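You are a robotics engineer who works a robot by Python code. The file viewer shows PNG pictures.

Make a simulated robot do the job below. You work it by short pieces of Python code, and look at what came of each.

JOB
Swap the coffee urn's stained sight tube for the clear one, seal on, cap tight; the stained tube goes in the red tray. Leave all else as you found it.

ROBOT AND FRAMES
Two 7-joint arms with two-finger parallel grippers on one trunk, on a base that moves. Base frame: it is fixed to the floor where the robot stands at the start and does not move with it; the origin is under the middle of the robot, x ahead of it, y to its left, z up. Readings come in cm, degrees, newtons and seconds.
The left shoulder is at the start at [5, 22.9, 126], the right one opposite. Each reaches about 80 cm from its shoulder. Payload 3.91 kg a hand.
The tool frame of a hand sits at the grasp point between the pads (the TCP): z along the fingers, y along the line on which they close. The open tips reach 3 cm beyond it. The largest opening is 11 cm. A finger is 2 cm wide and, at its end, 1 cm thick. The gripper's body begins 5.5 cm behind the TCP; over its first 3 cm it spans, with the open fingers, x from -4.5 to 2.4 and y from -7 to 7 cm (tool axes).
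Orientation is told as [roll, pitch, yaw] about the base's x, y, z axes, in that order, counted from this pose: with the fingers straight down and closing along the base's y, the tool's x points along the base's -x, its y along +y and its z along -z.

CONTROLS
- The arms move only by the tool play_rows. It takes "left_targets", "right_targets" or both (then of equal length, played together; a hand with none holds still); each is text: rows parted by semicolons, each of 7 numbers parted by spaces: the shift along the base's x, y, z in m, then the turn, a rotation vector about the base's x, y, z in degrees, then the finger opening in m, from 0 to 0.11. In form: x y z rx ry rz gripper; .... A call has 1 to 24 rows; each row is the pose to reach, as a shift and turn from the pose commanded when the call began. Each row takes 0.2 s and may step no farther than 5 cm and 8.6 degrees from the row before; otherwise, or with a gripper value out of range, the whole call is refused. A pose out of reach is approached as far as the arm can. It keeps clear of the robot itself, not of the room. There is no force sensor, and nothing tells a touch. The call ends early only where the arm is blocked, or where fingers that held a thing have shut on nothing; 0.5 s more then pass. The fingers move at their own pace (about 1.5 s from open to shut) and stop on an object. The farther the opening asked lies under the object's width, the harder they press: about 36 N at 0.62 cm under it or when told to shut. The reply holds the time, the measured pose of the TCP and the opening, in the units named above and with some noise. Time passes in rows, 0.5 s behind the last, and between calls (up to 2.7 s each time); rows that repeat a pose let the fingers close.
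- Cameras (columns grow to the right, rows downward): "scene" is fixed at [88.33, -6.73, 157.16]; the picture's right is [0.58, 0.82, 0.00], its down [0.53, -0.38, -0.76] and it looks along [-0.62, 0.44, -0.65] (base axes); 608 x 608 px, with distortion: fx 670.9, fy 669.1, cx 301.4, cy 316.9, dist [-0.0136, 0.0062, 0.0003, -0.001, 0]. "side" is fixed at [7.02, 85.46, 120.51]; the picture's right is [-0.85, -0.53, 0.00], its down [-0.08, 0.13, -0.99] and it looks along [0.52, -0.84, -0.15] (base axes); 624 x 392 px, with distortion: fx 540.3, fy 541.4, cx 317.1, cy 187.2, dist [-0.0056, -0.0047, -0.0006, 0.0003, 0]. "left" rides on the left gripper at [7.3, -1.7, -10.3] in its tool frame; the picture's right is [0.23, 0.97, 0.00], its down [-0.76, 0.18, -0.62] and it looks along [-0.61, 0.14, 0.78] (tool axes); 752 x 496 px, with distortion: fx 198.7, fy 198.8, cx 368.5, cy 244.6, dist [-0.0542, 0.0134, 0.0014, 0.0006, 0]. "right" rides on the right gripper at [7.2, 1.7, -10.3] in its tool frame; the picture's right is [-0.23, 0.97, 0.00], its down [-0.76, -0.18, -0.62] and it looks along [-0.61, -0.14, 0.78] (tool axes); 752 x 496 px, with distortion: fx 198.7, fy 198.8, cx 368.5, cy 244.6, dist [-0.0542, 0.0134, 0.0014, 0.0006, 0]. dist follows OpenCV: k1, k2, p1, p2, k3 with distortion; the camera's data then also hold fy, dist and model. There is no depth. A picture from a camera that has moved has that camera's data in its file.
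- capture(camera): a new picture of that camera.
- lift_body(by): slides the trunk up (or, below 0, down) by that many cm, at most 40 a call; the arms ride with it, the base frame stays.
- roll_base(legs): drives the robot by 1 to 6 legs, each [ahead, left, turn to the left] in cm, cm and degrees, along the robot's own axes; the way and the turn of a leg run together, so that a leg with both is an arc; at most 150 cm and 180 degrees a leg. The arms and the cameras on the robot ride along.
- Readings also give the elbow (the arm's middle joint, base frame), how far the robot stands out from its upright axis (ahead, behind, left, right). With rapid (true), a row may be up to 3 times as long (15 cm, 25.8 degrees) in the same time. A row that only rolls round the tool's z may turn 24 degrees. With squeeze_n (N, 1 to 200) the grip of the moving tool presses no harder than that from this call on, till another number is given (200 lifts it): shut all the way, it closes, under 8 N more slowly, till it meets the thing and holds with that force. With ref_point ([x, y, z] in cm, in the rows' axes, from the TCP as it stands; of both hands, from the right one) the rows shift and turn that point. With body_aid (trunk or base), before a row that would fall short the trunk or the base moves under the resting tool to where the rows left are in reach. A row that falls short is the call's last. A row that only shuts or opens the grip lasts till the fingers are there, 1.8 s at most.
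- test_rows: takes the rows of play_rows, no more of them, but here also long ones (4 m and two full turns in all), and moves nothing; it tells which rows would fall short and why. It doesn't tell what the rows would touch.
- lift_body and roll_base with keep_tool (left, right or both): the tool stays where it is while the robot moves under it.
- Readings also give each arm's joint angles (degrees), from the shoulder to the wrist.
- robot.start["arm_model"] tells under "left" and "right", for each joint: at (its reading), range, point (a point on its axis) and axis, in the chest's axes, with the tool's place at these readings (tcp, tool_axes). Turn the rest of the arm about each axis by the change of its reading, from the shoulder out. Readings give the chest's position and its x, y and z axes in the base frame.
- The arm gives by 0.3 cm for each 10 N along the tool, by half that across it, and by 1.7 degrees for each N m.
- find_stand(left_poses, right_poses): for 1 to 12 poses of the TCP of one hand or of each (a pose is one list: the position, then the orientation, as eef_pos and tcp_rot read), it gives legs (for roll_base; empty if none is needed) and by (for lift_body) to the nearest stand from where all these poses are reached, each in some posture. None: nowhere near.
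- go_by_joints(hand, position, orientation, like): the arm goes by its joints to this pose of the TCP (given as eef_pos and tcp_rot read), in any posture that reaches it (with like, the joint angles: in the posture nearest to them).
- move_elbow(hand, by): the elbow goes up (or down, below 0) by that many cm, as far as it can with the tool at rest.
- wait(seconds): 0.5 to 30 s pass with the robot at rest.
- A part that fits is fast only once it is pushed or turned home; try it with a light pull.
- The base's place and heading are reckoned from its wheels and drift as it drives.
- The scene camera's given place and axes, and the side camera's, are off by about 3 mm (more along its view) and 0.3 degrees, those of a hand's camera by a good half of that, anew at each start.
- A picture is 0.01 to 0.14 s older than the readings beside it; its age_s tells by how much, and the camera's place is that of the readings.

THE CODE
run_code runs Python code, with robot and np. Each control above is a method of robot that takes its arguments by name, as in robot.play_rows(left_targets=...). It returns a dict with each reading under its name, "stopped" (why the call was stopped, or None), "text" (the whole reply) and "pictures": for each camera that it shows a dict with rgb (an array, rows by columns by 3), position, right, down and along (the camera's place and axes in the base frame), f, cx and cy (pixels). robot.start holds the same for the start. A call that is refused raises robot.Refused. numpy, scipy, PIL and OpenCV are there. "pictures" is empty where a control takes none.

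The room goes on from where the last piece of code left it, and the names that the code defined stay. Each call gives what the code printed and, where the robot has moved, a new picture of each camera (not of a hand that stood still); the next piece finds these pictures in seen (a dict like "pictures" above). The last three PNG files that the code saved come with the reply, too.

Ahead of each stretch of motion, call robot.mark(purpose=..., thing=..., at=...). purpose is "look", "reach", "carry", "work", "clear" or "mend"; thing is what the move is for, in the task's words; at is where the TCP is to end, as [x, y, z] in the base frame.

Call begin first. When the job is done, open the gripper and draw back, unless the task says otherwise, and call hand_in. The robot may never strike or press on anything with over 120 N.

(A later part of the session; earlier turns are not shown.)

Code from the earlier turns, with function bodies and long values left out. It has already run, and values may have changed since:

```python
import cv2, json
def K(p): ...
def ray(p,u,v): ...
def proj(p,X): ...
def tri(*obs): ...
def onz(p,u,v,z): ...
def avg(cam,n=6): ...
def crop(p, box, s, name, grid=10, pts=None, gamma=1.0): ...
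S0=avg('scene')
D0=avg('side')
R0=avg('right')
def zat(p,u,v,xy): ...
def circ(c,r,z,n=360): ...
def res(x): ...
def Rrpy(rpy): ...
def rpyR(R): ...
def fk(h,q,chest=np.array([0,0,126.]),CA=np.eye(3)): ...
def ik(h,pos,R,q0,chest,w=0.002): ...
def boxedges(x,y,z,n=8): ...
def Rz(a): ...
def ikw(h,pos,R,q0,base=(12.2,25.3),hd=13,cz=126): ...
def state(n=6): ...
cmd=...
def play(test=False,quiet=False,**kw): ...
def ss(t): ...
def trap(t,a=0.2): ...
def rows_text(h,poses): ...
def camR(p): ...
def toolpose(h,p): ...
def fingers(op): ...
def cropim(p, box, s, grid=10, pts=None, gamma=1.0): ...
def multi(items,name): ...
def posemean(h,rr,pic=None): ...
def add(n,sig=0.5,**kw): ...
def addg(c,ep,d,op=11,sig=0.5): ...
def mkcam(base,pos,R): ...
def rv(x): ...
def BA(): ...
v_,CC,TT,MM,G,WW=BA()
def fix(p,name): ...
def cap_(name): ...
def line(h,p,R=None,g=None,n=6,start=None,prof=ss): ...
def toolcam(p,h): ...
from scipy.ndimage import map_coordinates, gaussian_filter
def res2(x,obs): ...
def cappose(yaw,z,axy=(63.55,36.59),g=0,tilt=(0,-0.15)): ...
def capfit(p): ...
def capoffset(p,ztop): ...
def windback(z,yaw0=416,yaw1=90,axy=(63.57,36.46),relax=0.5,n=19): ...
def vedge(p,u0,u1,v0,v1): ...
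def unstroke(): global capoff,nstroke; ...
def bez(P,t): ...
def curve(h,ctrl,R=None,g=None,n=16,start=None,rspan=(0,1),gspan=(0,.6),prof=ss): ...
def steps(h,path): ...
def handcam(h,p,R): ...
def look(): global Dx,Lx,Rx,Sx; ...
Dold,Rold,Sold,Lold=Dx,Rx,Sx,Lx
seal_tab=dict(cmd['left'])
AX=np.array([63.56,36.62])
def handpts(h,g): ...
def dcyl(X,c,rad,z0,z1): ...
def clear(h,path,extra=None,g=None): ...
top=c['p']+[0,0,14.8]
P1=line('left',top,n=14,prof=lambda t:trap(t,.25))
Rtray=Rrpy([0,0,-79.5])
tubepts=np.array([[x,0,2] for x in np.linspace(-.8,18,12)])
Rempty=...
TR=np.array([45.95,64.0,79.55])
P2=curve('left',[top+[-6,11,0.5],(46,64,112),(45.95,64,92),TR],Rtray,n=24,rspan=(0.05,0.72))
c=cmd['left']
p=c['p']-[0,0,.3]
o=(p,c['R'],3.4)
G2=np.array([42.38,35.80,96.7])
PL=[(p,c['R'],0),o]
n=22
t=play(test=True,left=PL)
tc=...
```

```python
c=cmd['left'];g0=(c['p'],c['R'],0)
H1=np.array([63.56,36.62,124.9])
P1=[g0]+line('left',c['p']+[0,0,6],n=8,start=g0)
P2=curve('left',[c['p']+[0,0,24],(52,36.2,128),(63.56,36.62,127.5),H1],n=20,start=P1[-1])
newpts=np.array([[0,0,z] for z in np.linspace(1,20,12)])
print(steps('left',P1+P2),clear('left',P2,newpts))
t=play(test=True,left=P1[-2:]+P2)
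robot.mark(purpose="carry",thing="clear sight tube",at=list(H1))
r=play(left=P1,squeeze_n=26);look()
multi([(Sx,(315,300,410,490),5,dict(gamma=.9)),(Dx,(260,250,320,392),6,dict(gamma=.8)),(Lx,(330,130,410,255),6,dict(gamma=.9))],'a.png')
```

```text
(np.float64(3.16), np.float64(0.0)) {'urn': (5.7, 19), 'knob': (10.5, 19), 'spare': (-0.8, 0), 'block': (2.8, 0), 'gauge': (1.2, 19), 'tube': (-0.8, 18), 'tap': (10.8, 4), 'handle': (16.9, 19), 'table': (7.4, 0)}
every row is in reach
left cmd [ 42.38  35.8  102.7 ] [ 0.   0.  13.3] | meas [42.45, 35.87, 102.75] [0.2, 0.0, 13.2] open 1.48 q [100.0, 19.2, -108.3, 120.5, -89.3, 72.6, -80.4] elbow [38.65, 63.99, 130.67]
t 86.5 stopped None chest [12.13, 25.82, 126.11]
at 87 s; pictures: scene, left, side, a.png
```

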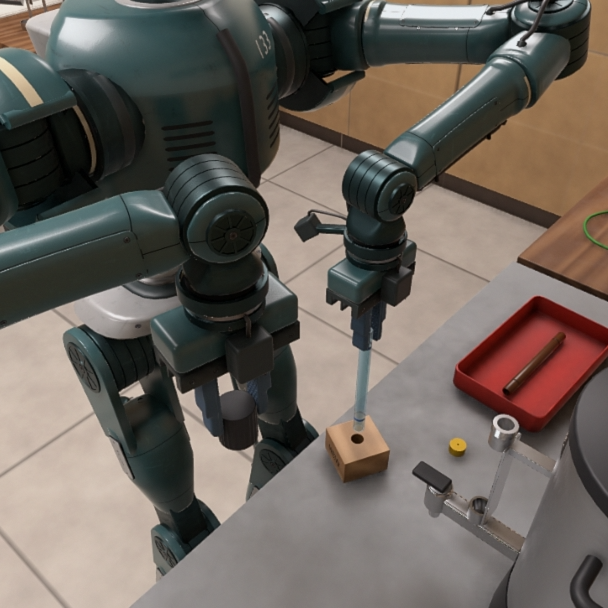

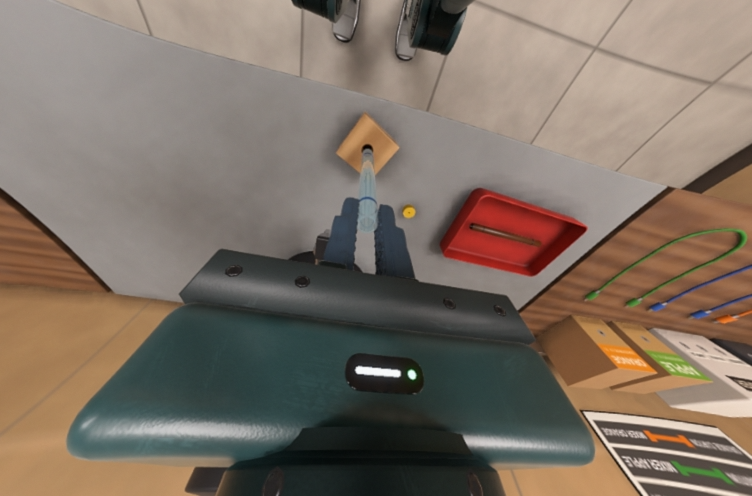

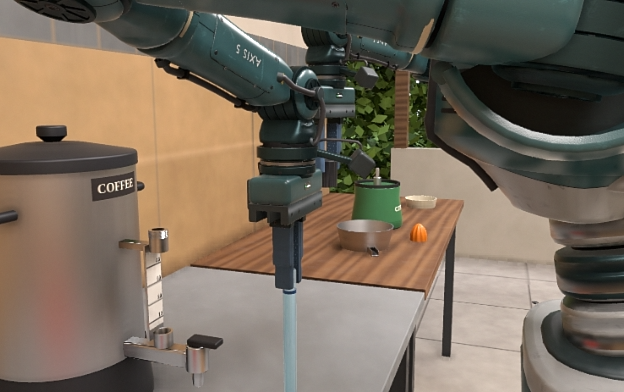

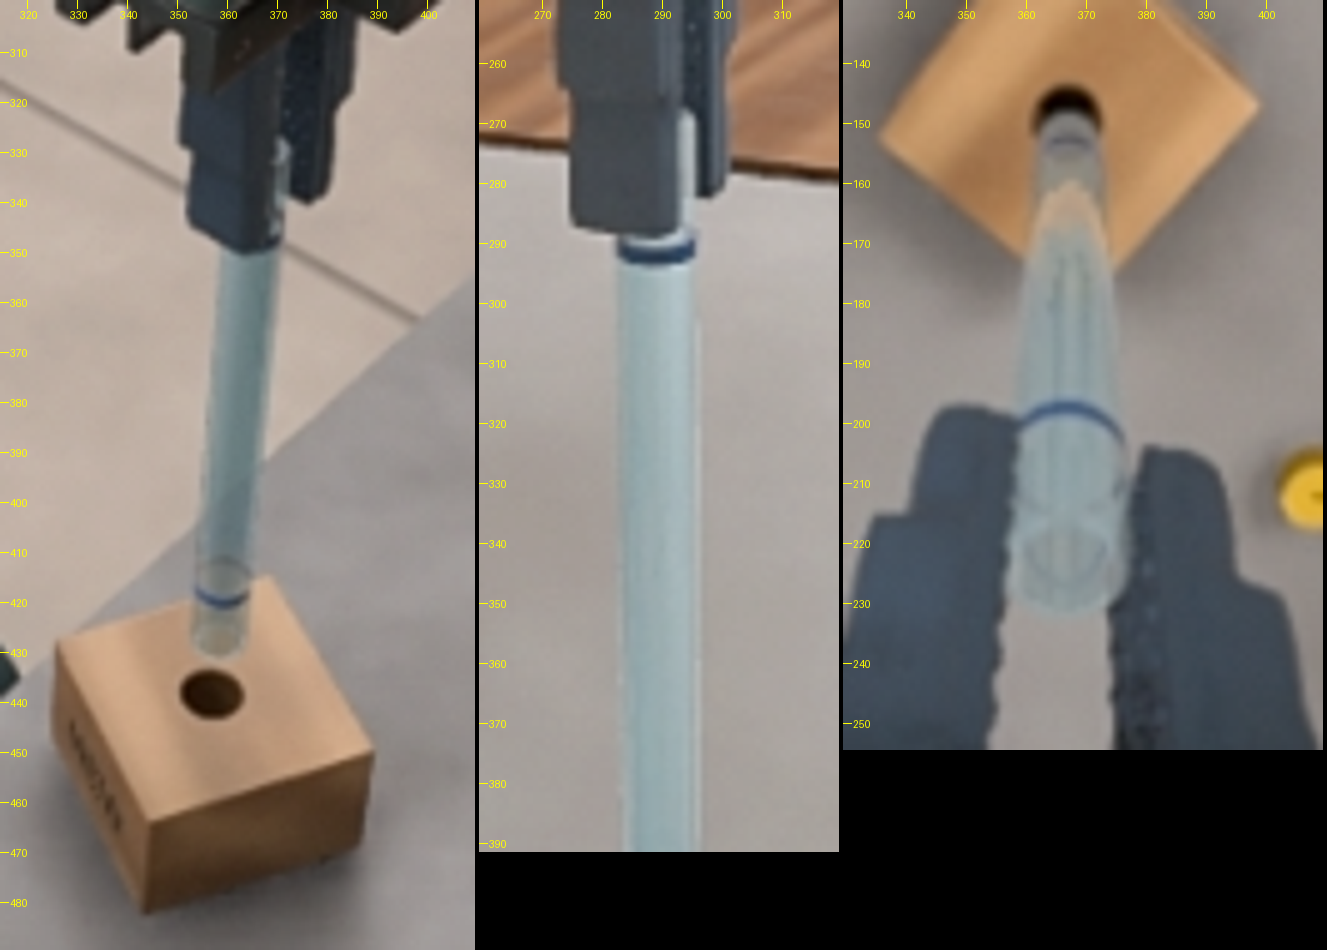

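```python
b=zat(Sx,358,427,WW['tube'][:2]);print('bottom',b,'len below TCP',102.73-b[2])
r=play(left=P2);look()
def necks(name='a.png',pts=None):
    k=lambda c:dict(gamma=.9,pts=None if pts is None else proj(c,pts))
    multi([(Sx,(482,380,532,445),12,k(Sx)),(Dx,(138,185,178,250),12,k(Dx)),(Rx,(550,200,625,265),9,k(Rx))],name)
necks()
multi([(Lx,(340,120,395,185),12,dict(gamma=.9)),(Dx,(120,40,200,350),3,dict(grid=20))],'b.png')
```

```text
bottom [42.35 35.82 82.91] len below TCP 19.820000000000007
left cmd [ 63.56  36.62 124.9 ] [ 0.   0.  13.3] | meas [63.51, 36.7, 124.93] [0.2, -0.1, 13.2] open 1.48 q [111.9, 1.1, -93.2, 54.3, -70.6, 100.6, -125.8] elbow [40.07, 54.71, 138.01]
t 90.8 stopped None chest [12.25, 25.83, 126.21]
at 91 s; pictures: scene, left, side, a.png, b.png
```

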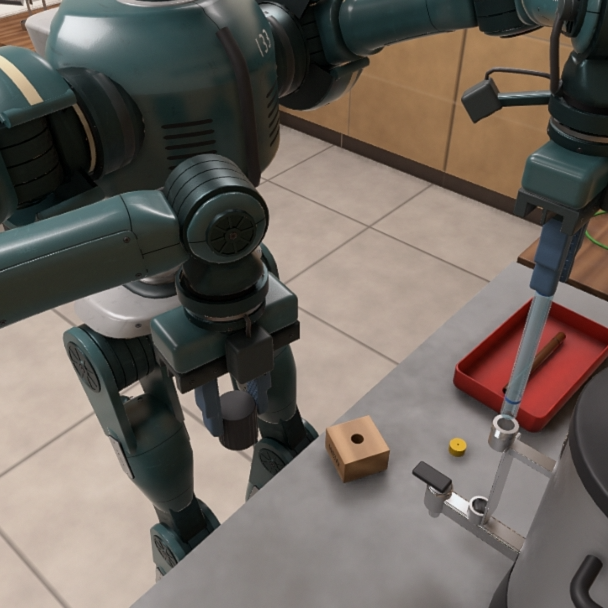

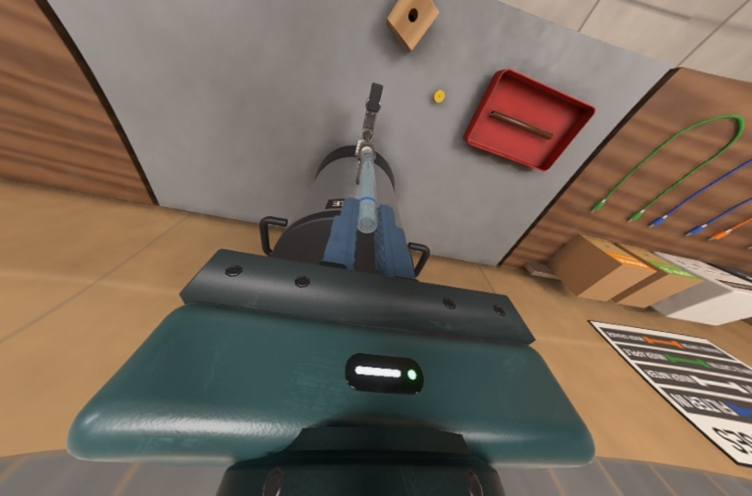

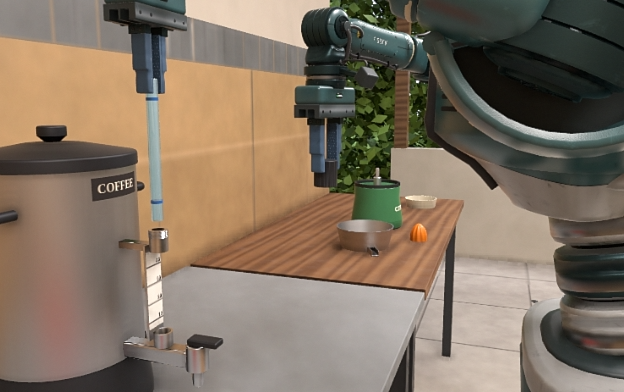

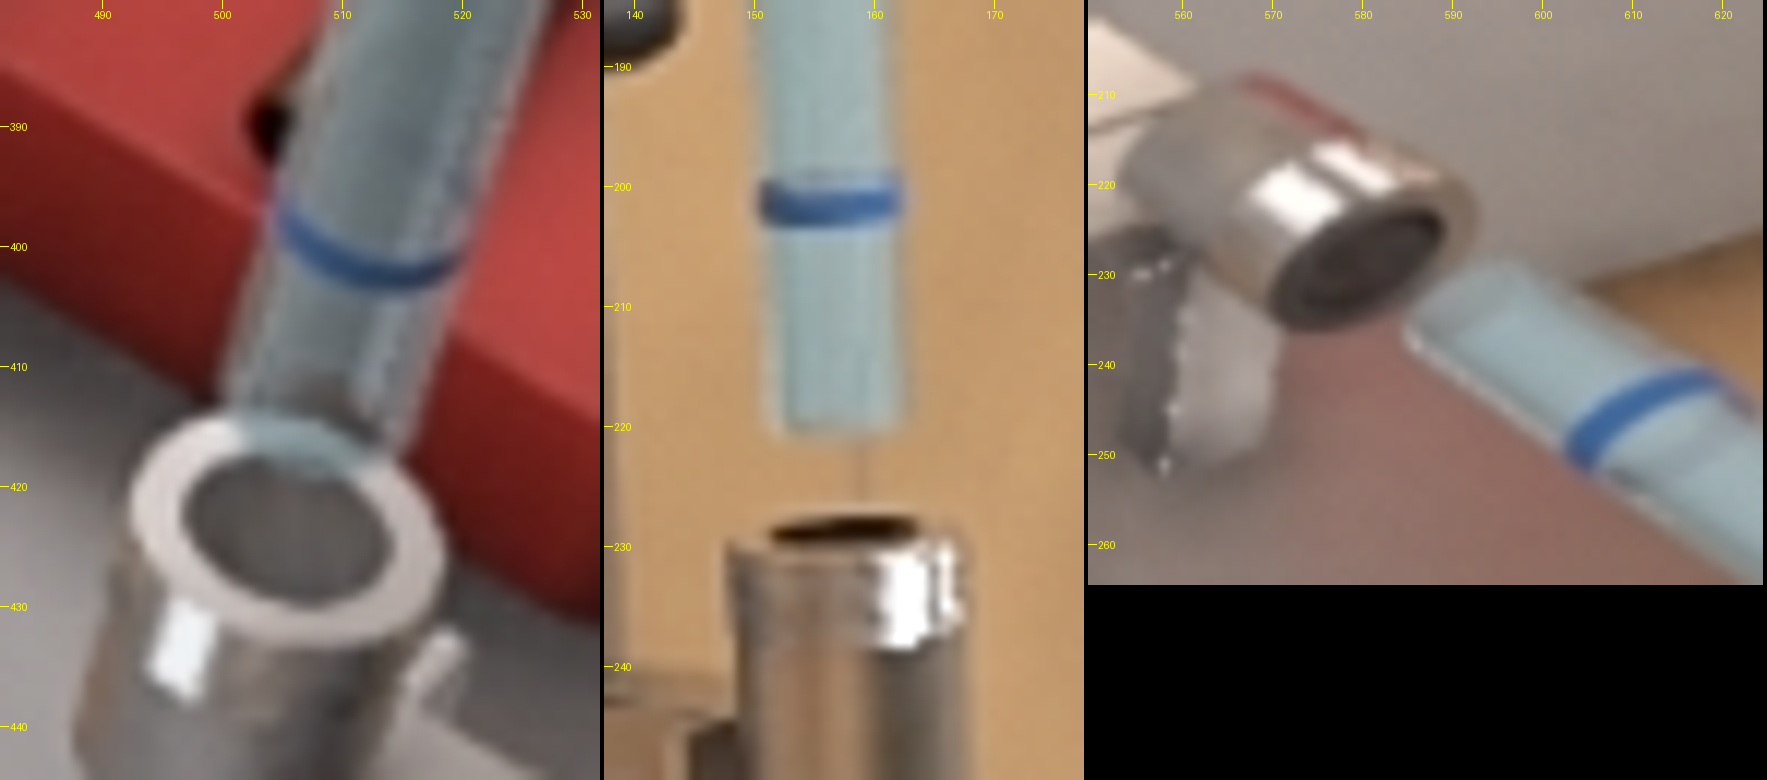

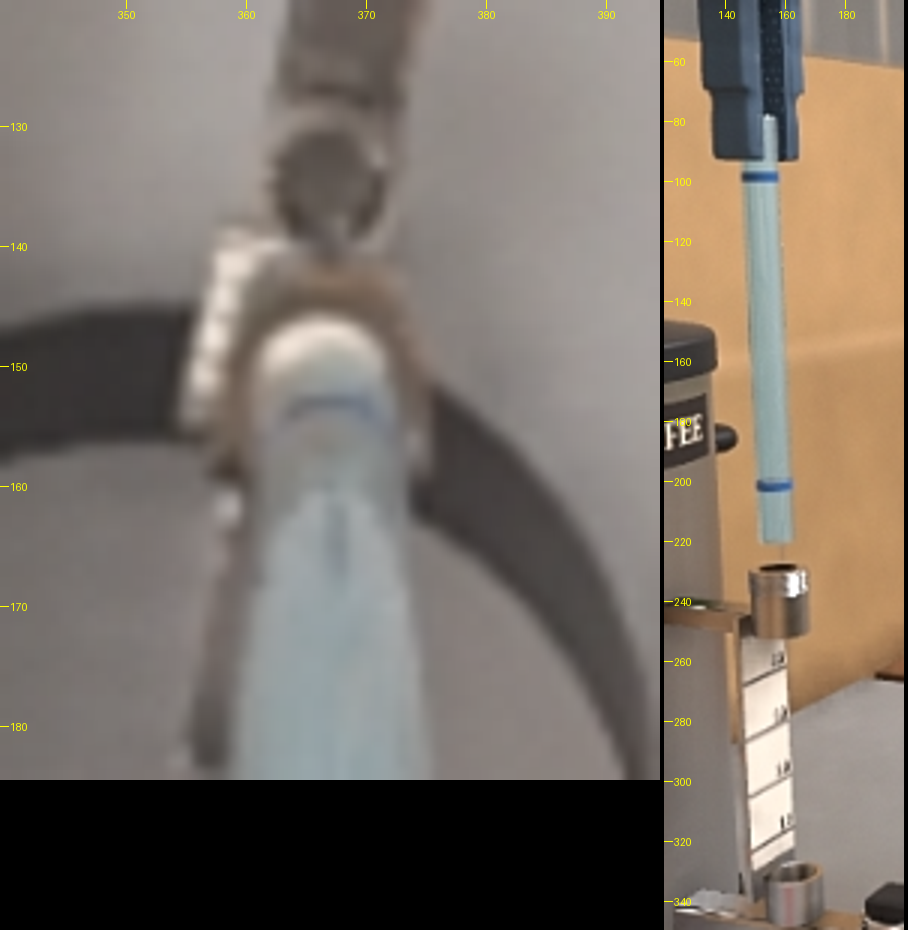

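```python
NK=np.array([63.57,36.62,103.7])
def shifted(c,X,uv):
    q=dict(c);d=np.array(uv)-proj(c,X)[0];q['cx']=c['cx']+d[0];q['cy']=c['cy']+d[1];return q
print(tri((Sx,505.5,423.4),(Dx,157.7,228.9),(Rx,580.4,227.7)))
Sx=shifted(Sx,NK,(505.5,423.4));Dx=shifted(Dx,NK,(157.7,228.9));Rx=shifted(Rx,NK,(580.3,227.7))
print([ (round(c['cx']-b['cx'],2),round(c['cy']-b['cy'],2)) for c,b in((Sx,S0),(Dx,D0),(Rx,R0))])
def blue(c):
    a=c['rgb'].astype(float);return gaussian_filter((a[...,2]-a[...,0])/(a.sum(2)+30)*3,0.6)
def ringfit(cams,X0,rad=.77):
    Bs=[blue(c) for c in cams]
    def score(X):
        s=0
        for c,B in zip(cams,Bs):
            a0=np.arctan2(*(c['position'][:2]-X[:2])[::-1]);t=a0+np.linspace(-1.35,1.35,31)
            q=proj(c,X+np.stack([rad*np.cos(t),rad*np.sin(t),0*t],1));s+=map_coordinates(B,q.T[::-1],order=3,prefilter=False).mean()
        return -s
    from scipy.optimize import minimize
    X0=np.array(X0,float)
    return minimize(score,X0,method='Nelder-Mead',options=dict(initial_simplex=np.r_[[X0],X0+.1*np.eye(3)],xatol=1e-3,fatol=1e-6)).x
X=ringfit([Sx,Dx,Rx],[63.57,36.65,107.55]);print('ring',X.round(2))
print('side',zat(Dx,156.4,200.8,NK[:2]),zat(Dx,157.0,219.8,NK[:2]),zat(Dx,151.6,98.3,NK[:2]))
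M=np.r_[circ(NK,.85,103.7,24),circ(NK,1.25,103.7,30),circ(NK,.77,104.97,24),circ(NK,.77,107.57,24)]
necks(pts=M)
```

```text
(array([ 63.48,  36.74, 103.7 ]), [0.11, 0.07, 0.1])
[(np.float64(0.53), np.float64(-0.02)), (np.float64(-0.07), np.float64(-0.24)), (np.float64(1.98), np.float64(-1.35))]
ring [ 63.46  36.72 107.63]
side [ 63.57  36.62 107.57] [ 63.59  36.65 104.96] [ 63.57  36.62 121.17]
at 91 s; pictures: a.png
```

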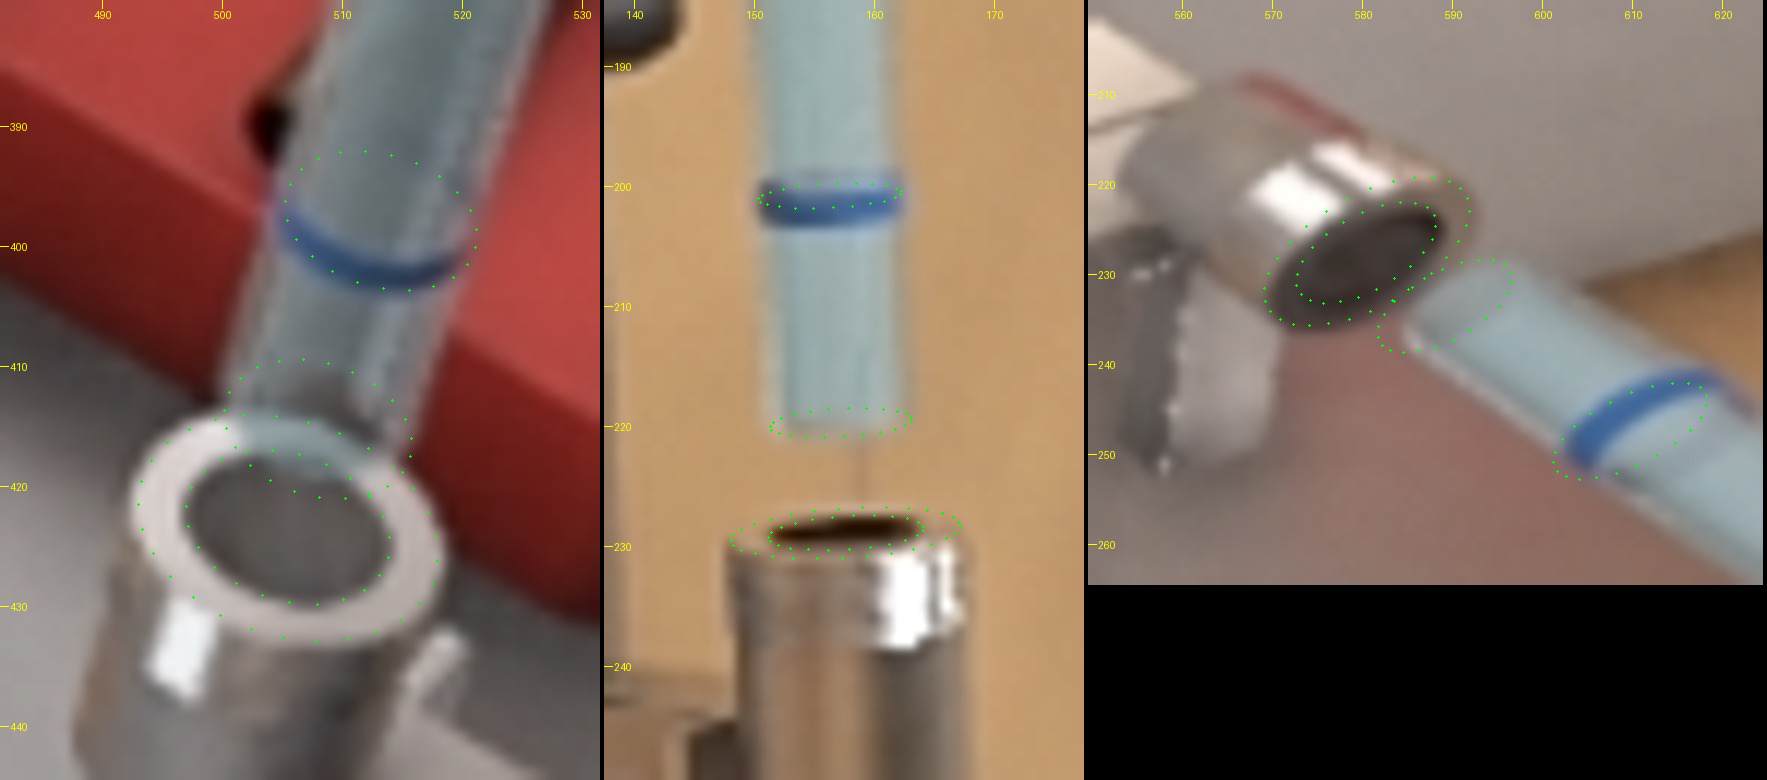

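```python
tgt=cmd['left']['p']+[0.11,-0.11,-0.95]
robot.mark(purpose="carry",thing="clear sight tube",at=[63.57,36.62,107.1])
r=play(left=line('left',tgt,n=4));look()
def rfit(c):
    # re-register right camera on the collar by template matching to the reference picture
    box=(slice(205,235),slice(548,580));t=Rref['rgb'][box];m=cv2.matchTemplate(c['rgb'][197:243,540:588],t,cv2.TM_CCOEFF_NORMED)
    j,i=np.unravel_index(m.argmax(),m.shape);pk=lambda a,b,c_:(a-c_)/(2*(a-2*b+c_))
    d=np.array([i-8+pk(*m[j,i-1:i+2]),j-8+pk(*m[j-1:j+2,i])]);q=dict(Rref);q['rgb']=c['rgb'];q['cx']=Rref['cx']+d[0];q['cy']=Rref['cy']+d[1];print('R shift',d.round(2),m.max().round(2));return q
Rref=shifted(Rempty,NK,(580.7,228.0))
def reg():
    global Sx,Dx,Rx
    Sx=shifted(Sx,NK,(505.5,423.5));Dx=shifted(Dx,NK,(157.7,228.9));Rx=rfit(Rx)
reg()
X=ringfit([Sx,Dx,Rx],[63.57,36.65,106.65]);print('ring',X.round(2),ringfit([Sx,Dx],X).round(2))
M=np.r_[circ(NK,.85,103.7,24),circ(NK,1.25,103.7,30),circ(NK,.77,X[2]-2.62,24),circ(NK,.77,X[2],24)]
necks(pts=M)
```

```text
left cmd [ 63.67  36.51 123.95] [ 0.   0.  13.3] | meas [63.79, 36.62, 123.93] [0.2, -0.1, 13.2] open 1.48 q [111.6, 1.1, -95.0, 55.1, -69.8, 98.8, -125.7] elbow [40.07, 54.66, 137.83]
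t 92.1 stopped None chest [12.13, 25.83, 126.57]
R shift [-0.56 -0.01] 0.95
ring [ 63.59  36.61 106.63] [ 63.58  36.58 106.58]
at 92 s; pictures: scene, left, side, a.png
```

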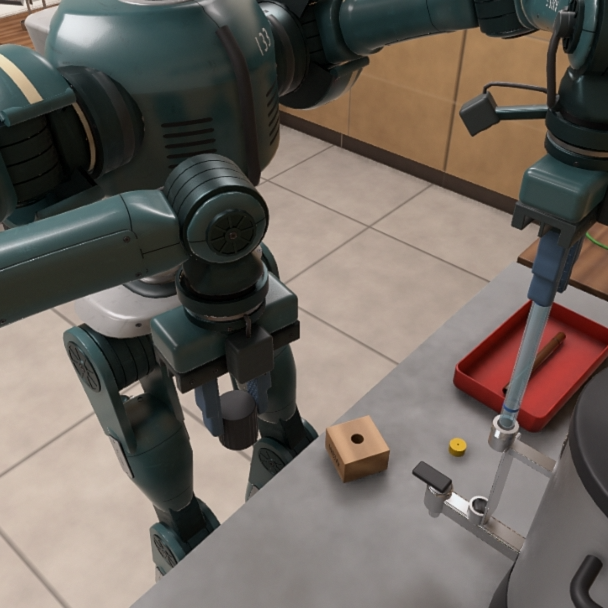

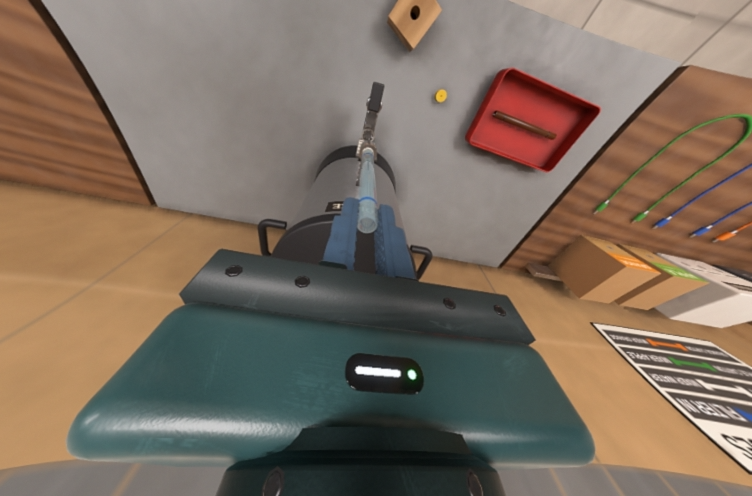

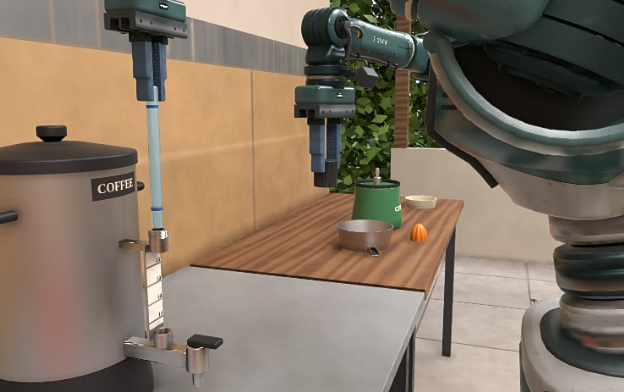

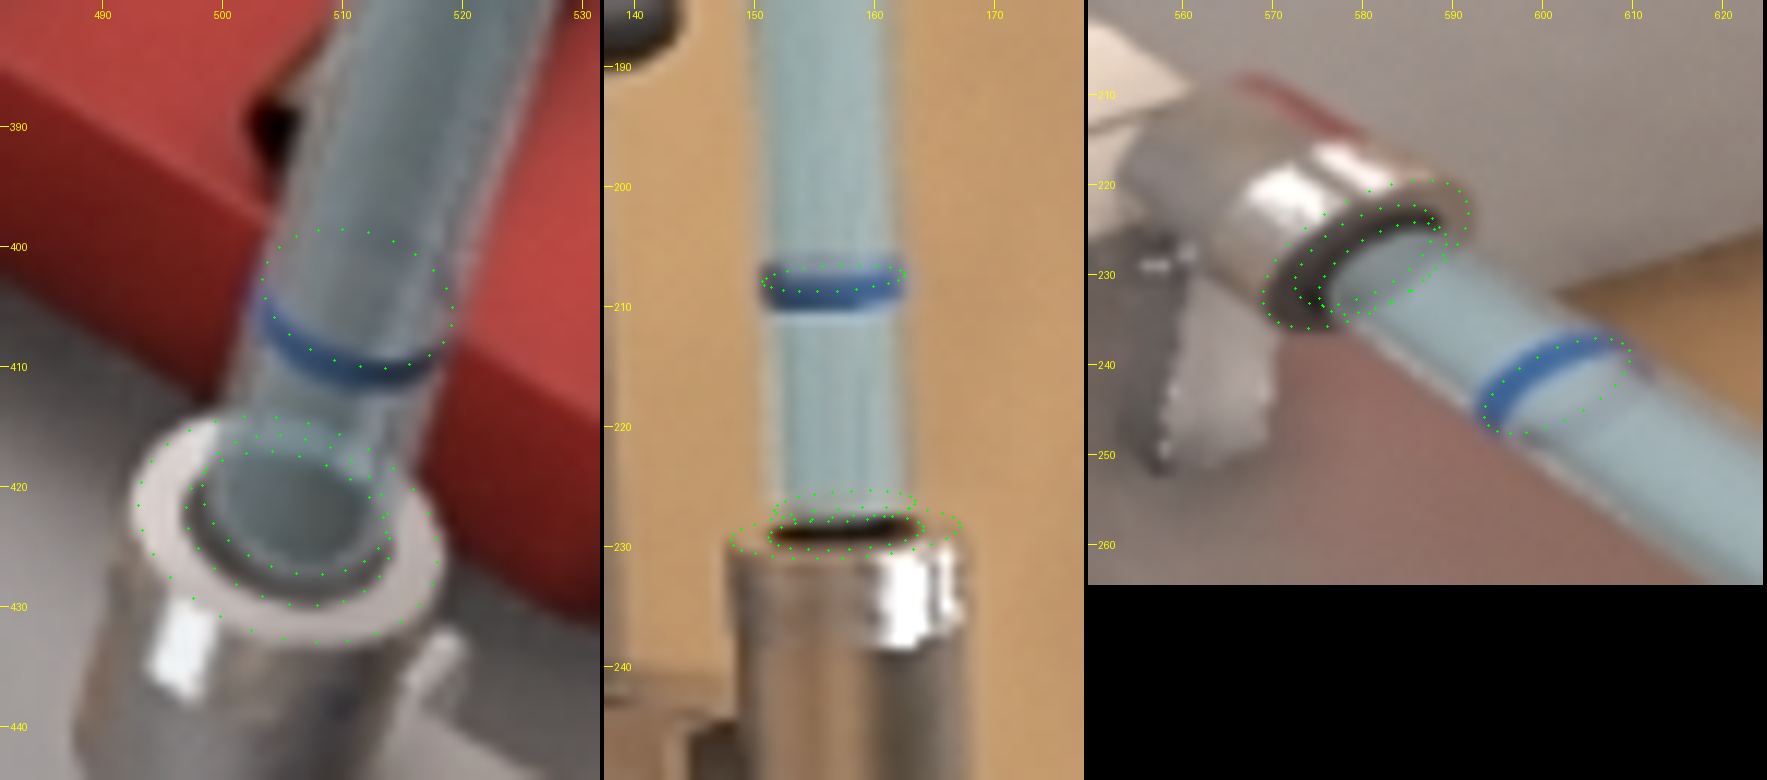

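```python
tgt=cmd['left']['p']+[0,0,-1.0]
r=play(left=line('left',tgt,n=5));look();reg()
X=ringfit([Sx,Dx,Rx],[63.57,36.62,105.65]);print('ring',X.round(2))
if abs(X[2]-105.63)<0.15 and not r['stopped']:
    tgt=cmd['left']['p']+[0,0,-13.0]
    r=play(left=line('left',tgt,n=20,prof=lambda t:trap(t,.3)));look();reg()
    X=ringfit([Dx,Rx],[63.57,36.62,92.65]);print('ring',X.round(2),ringfit([Sx,Dx,Rx],[63.57,36.62,106.25]).round(2))
    M=np.r_[circ(NK,1.0,89.15,24),circ(NK,.77,X[2]-2.62,24)]
    k=lambda c:dict(gamma=.9,pts=proj(c,M))
    multi([(Sx,(460,470,505,530),12,k(Sx)),(Dx,(142,295,182,355),12,k(Dx)),(Rx,(490,160,550,215),12,k(Rx))],'b.png')
necks()
```

```text
left cmd [ 63.67  36.51 122.95] [ 0.   0.  13.3] | meas [63.72, 36.58, 123.02] [0.2, 0.0, 13.2] open 1.48 q [110.8, 1.7, -95.2, 56.5, -70.3, 97.8, -125.0] elbow [40.39, 54.98, 137.23]
t 93.1 stopped None chest [12.14, 25.84, 126.57]
R shift [-0.31 -0.08] 0.92
ring [ 63.52  36.59 105.68]
left cmd [ 63.67  36.51 109.95] [ 0.   0.  13.3] | meas [63.77, 36.55, 109.9] [0.2, 0.0, 13.2] open 1.48 q [99.2, 4.4, -100.5, 65.3, -77.6, 85.2, -120.6] elbow [41.69, 56.67, 130.96]
t 97.4 stopped None chest [12.13, 25.84, 126.57]
R shift [-0.58  0.18] 0.79
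ring [63.49 36.53 92.62] [ 63.44  36.55 106.3 ]
at 97 s; pictures: scene, left, side, b.png, a.png
```

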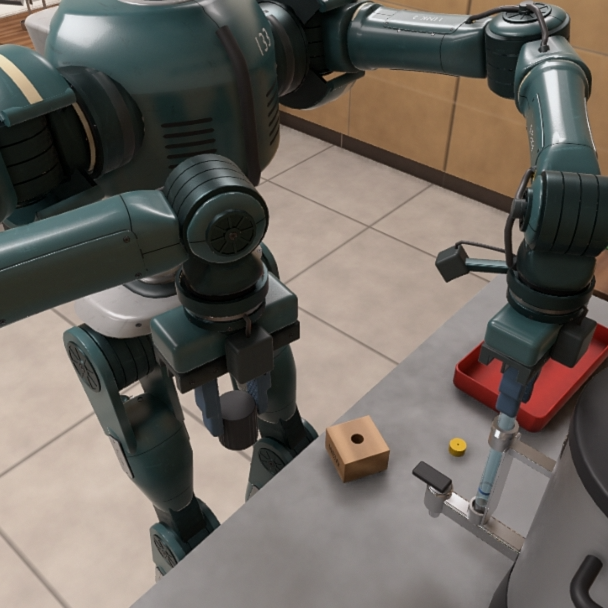

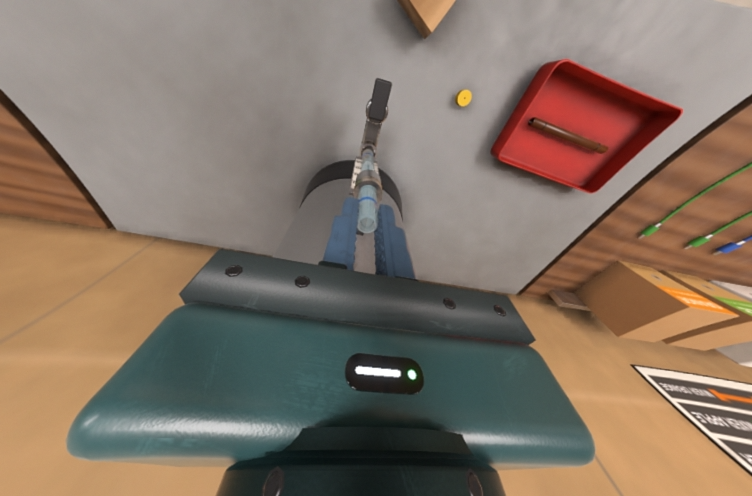

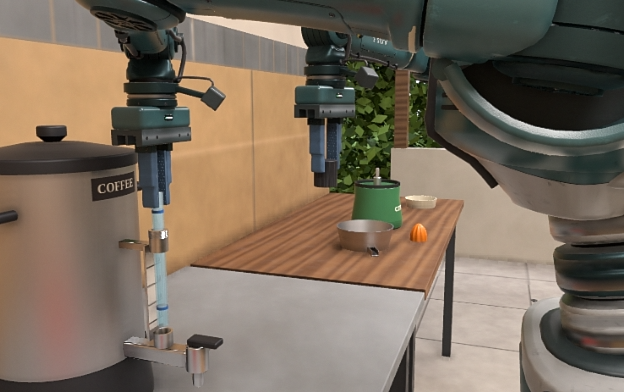

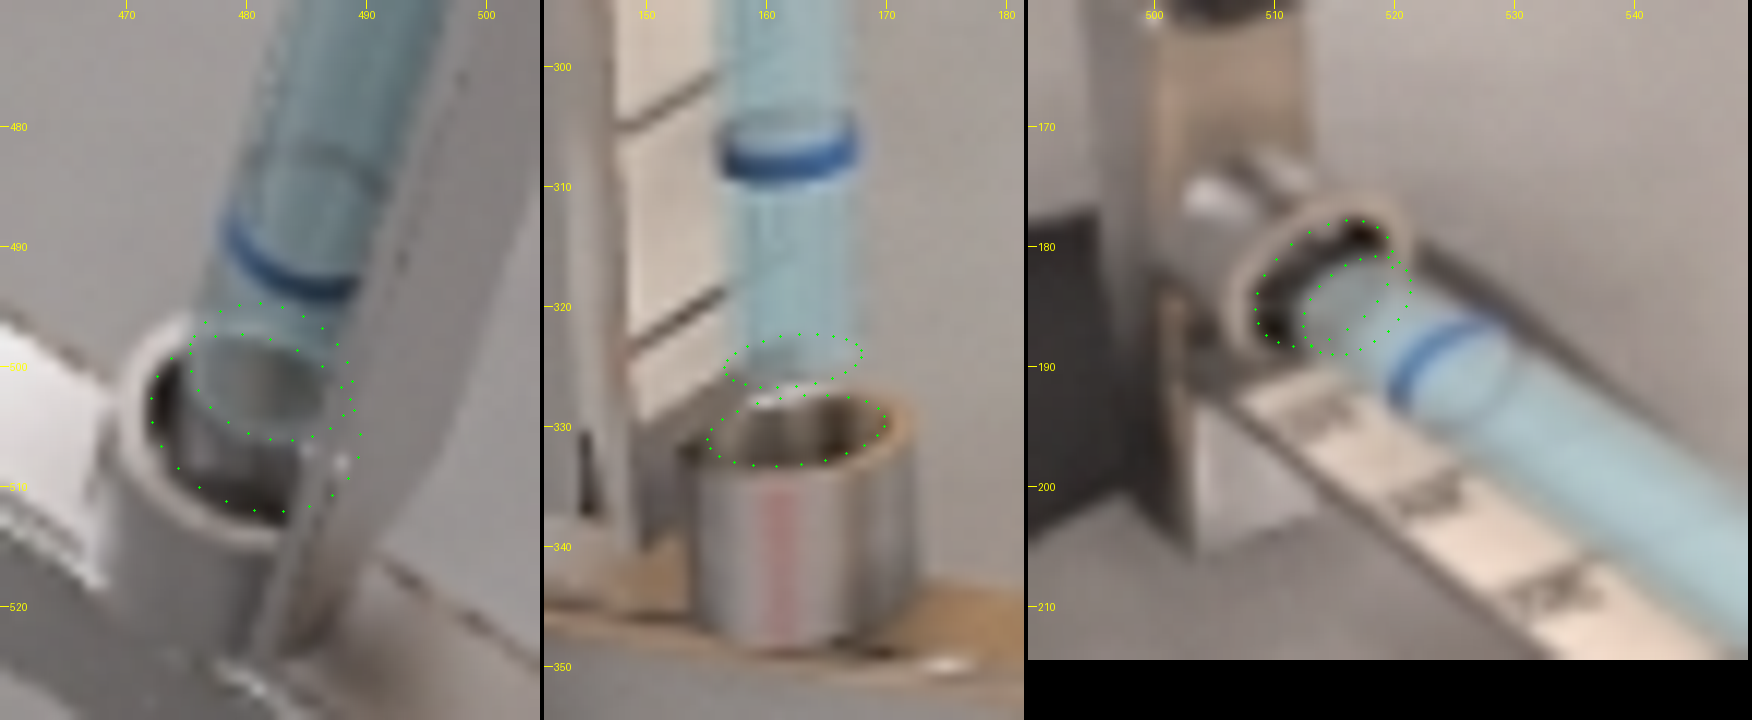

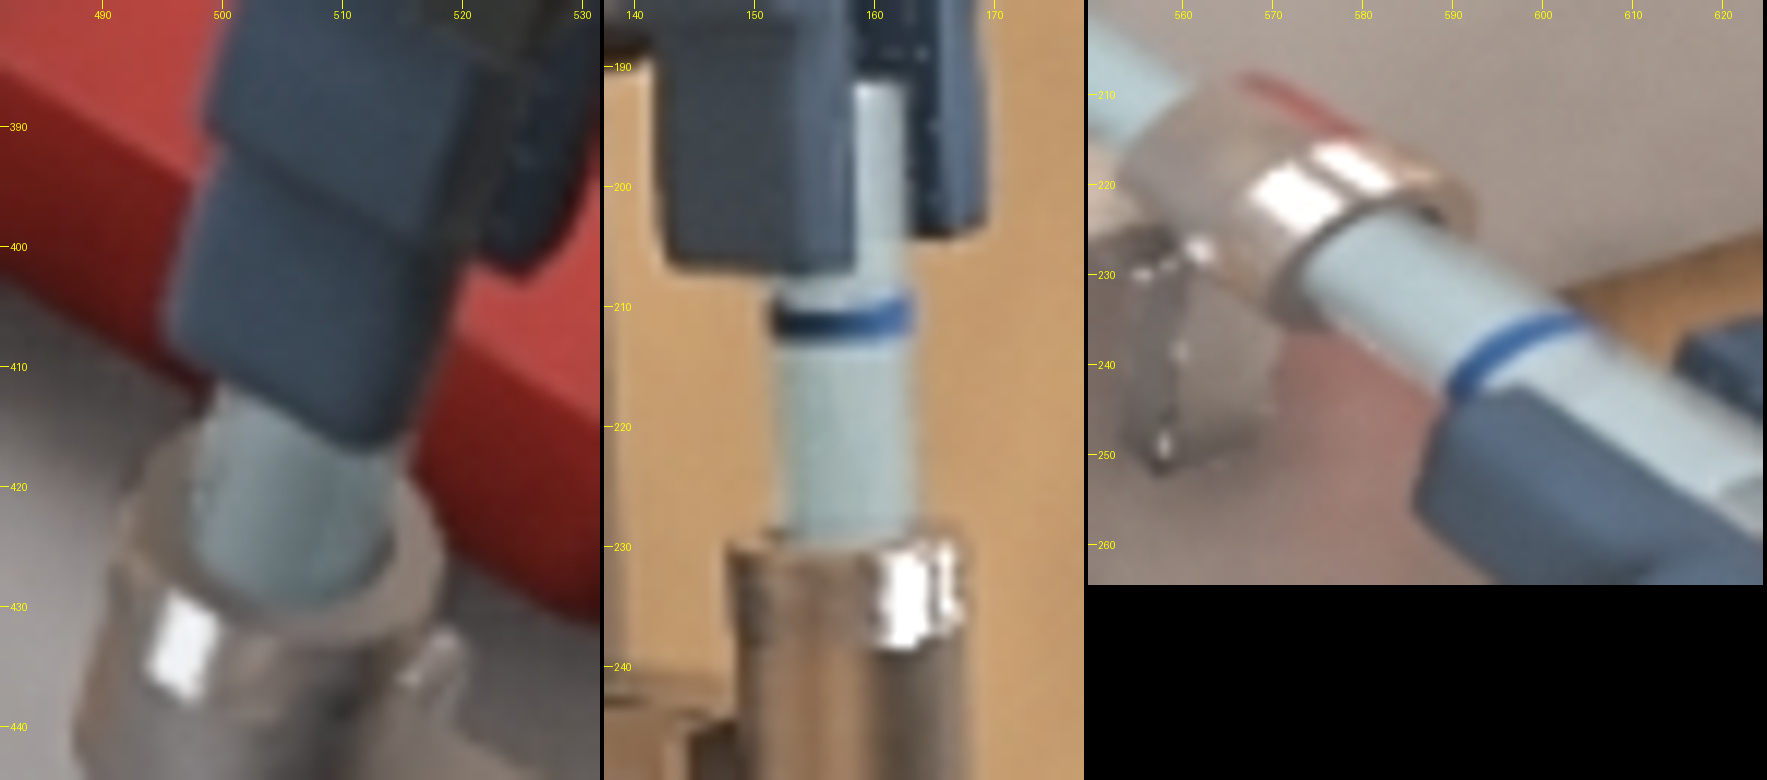

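```python
Lheld=Lx
tgt=cmd['left']['p']+[0,0.02,-3.1]
robot.mark(purpose="work",thing="clear sight tube",at=list(tgt))
r=play(left=line('left',tgt,n=12));look();reg()
print('lower ring',ringfit([Dx,Rx],[63.57,36.62,89.75]).round(2),'TCP',posemean('left',r,None)[0].round(2),Lx['T'].round(2))
multi([(Dold,(138,195,178,250),9),(Dx,(138,195,178,250),9),(Dold,(142,305,182,355),9,dict(gamma=.6)),(Dx,(142,305,182,355),9)],'a.png')
multi([(Lheld,(340,180,395,245),9),(Lx,(340,180,395,245),9),(Rx,(550,200,625,265),9)],'b.png')
```

```text
left cmd [ 63.67  36.53 106.85] [ 0.   0.  13.3] | meas [63.64, 36.4, 107.11] [0.2, -0.1, 13.2] open 1.48 q [96.6, 4.3, -101.8, 65.5, -79.5, 82.6, -120.3] elbow [41.84, 56.78, 129.62]
t 100.1 stopped None chest [12.09, 25.83, 126.58]
R shift [-0.7   0.09] 0.88
lower ring [63.6  36.52 89.67] TCP [ 63.65  36.49 107.17] [ 63.71  36.55 107.06]
at 100 s; pictures: scene, left, side, a.png, b.png
```

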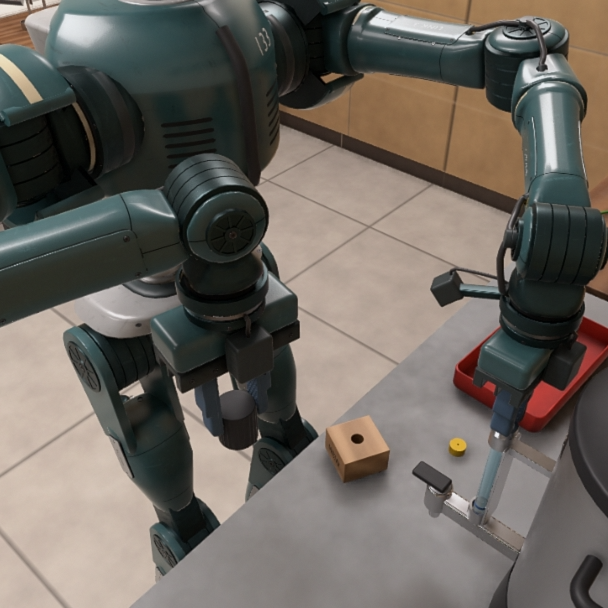

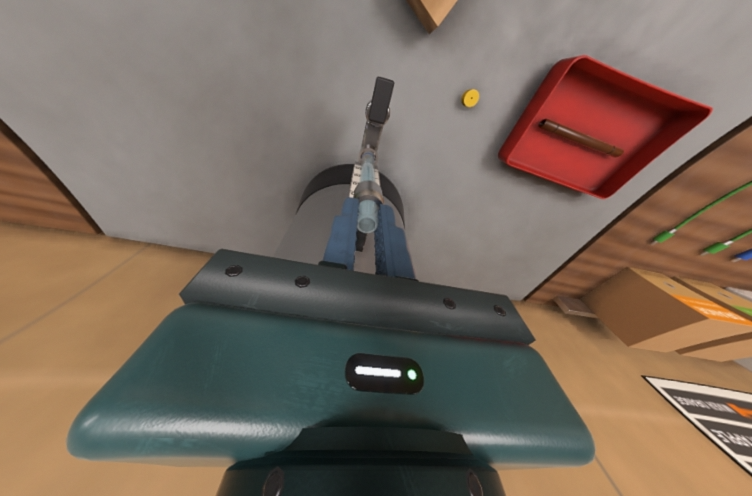

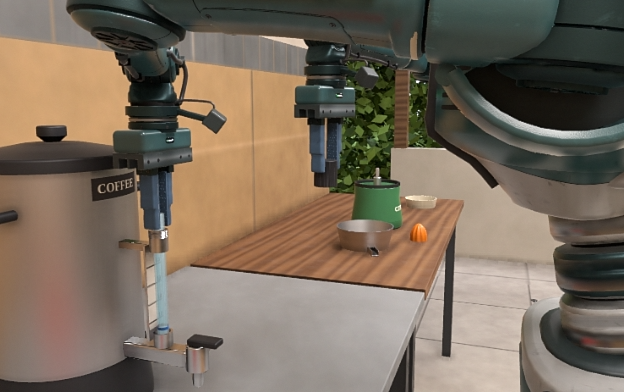

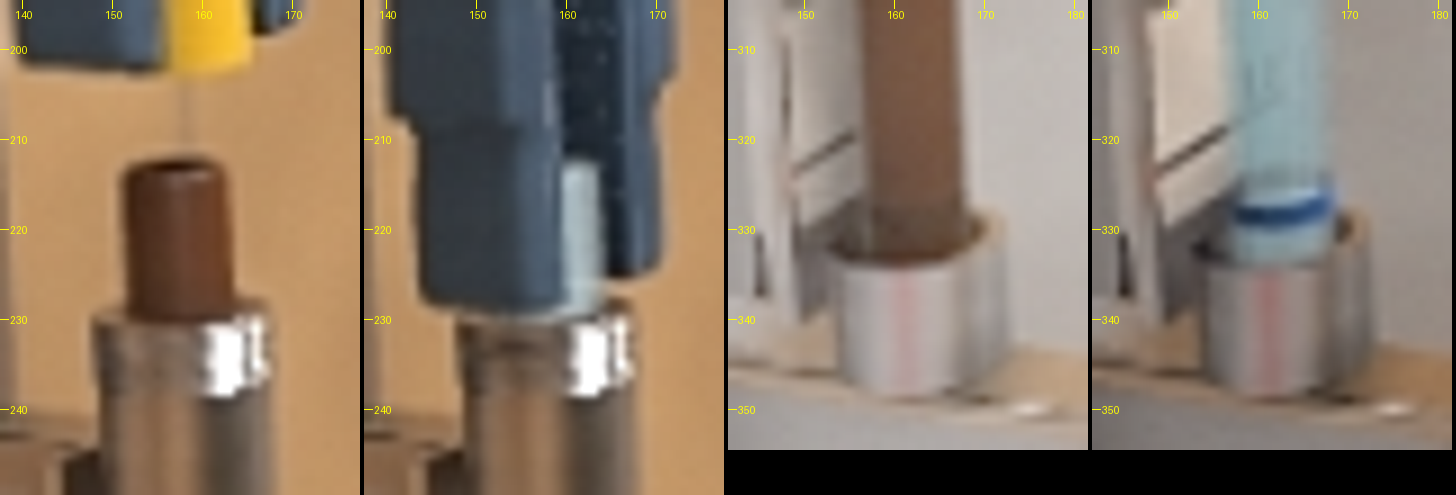

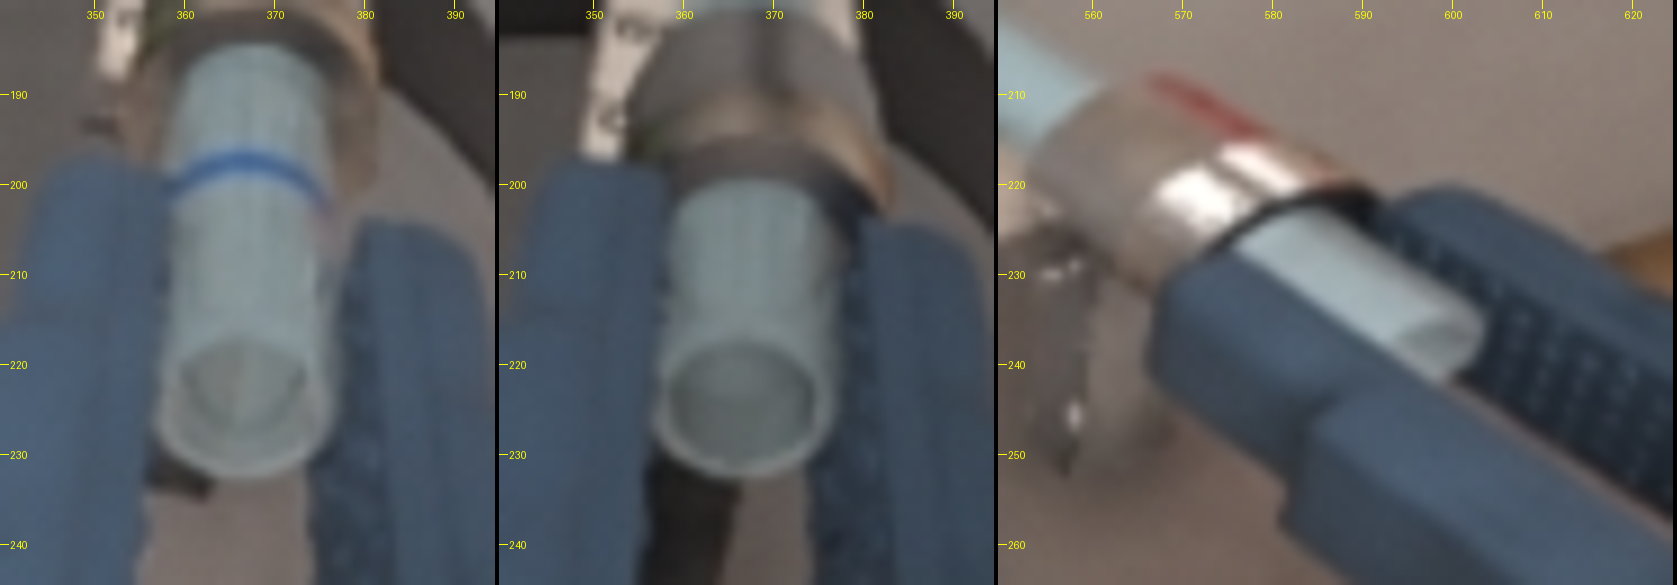

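```python
print('seal',tri((Sx,457.7,444.3),(Lx,471.5,98.2)),seal_tab['p'])
c=cmd['left'];p=c['p']+[0,0,.2];o=(p,c['R'],4.0)
G3=np.array([49.95,49.05,79.2])
PL=[(p,c['R'],0),o]+curve('left',[p+[0,0,6],p+[-1,1,9],(50,49,116),(*G3[:2],100),(*G3[:2],87),G3],n=22,start=o)
print(steps('left',PL),clear('left',PL));print(np.array([p[0] for p in PL]).round(1)[:9])
cl=clear('left',PL[2:])
if cl['tube'][0]>0.7 and steps('left',PL)[0]<5:
    robot.mark(purpose="clear",thing="clear sight tube",at=list(p))
    r=play(left=PL[:2])
    robot.mark(purpose="reach",thing="seal",at=list(G3))
    r=play(left=PL[2:]);look()
    tc=toolcam(Lx,'left');zt=Lx['T'][2]-77.32
    multi([(tc,(330,175,410,255),9,dict(gamma=.7,pts=proj(tc,np.r_[circ((0,0),1.23,zt,40),[[0,0,zt]]]))),(Sx,(430,390,540,530),6)],'a.png')
```

```text
seal (array([49.89, 49.13, 77.12]), [0.03, 0.03]) [50.  49.  79.2]
(np.float64(4.19), np.float64(0.0)) {'urn': (1.2, 3), 'knob': (5.9, 0), 'spare': (6.7, 18), 'block': (6.5, 23), 'gauge': (0.4, 0), 'tube': (-0.2, 0), 'tap': (7.1, 19), 'handle': (12.1, 1), 'table': (0.4, 23)}
[[ 63.7  36.5 107. ]
 [ 63.7  36.5 107. ]
 [ 63.7  36.5 107.3]
 [ 63.7  36.5 107.9]
 [ 63.6  36.6 108.8]
 [ 63.4  36.7 109.8]
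 [ 63.1  37.1 111. ]
 [ 62.4  37.7 112. ]
 [ 61.3  38.7 112.6]]
left cmd [ 63.67  36.53 107.05] [ 0.   0.  13.3] | meas [63.64, 36.4, 107.1] [0.2, -0.1, 13.2] open 3.93 q [96.6, 4.3, -101.8, 65.7, -79.5, 82.6, -120.2] elbow [41.89, 56.62, 129.64]
t 101.0 stopped None chest [12.13, 25.83, 126.57]
left cmd [49.95 49.05 79.2 ] [ 0.   0.  13.3] | meas [50.02, 49.05, 79.12] [0.2, -0.1, 13.2] open 3.93 q [72.4, 26.3, -119.7, 85.5, -106.6, 52.7, -111.0] elbow [35.23, 67.36, 116.81]
t 105.7 stopped None chest [12.15, 25.83, 126.3]
at 106 s; pictures: scene, left, side, a.png
```

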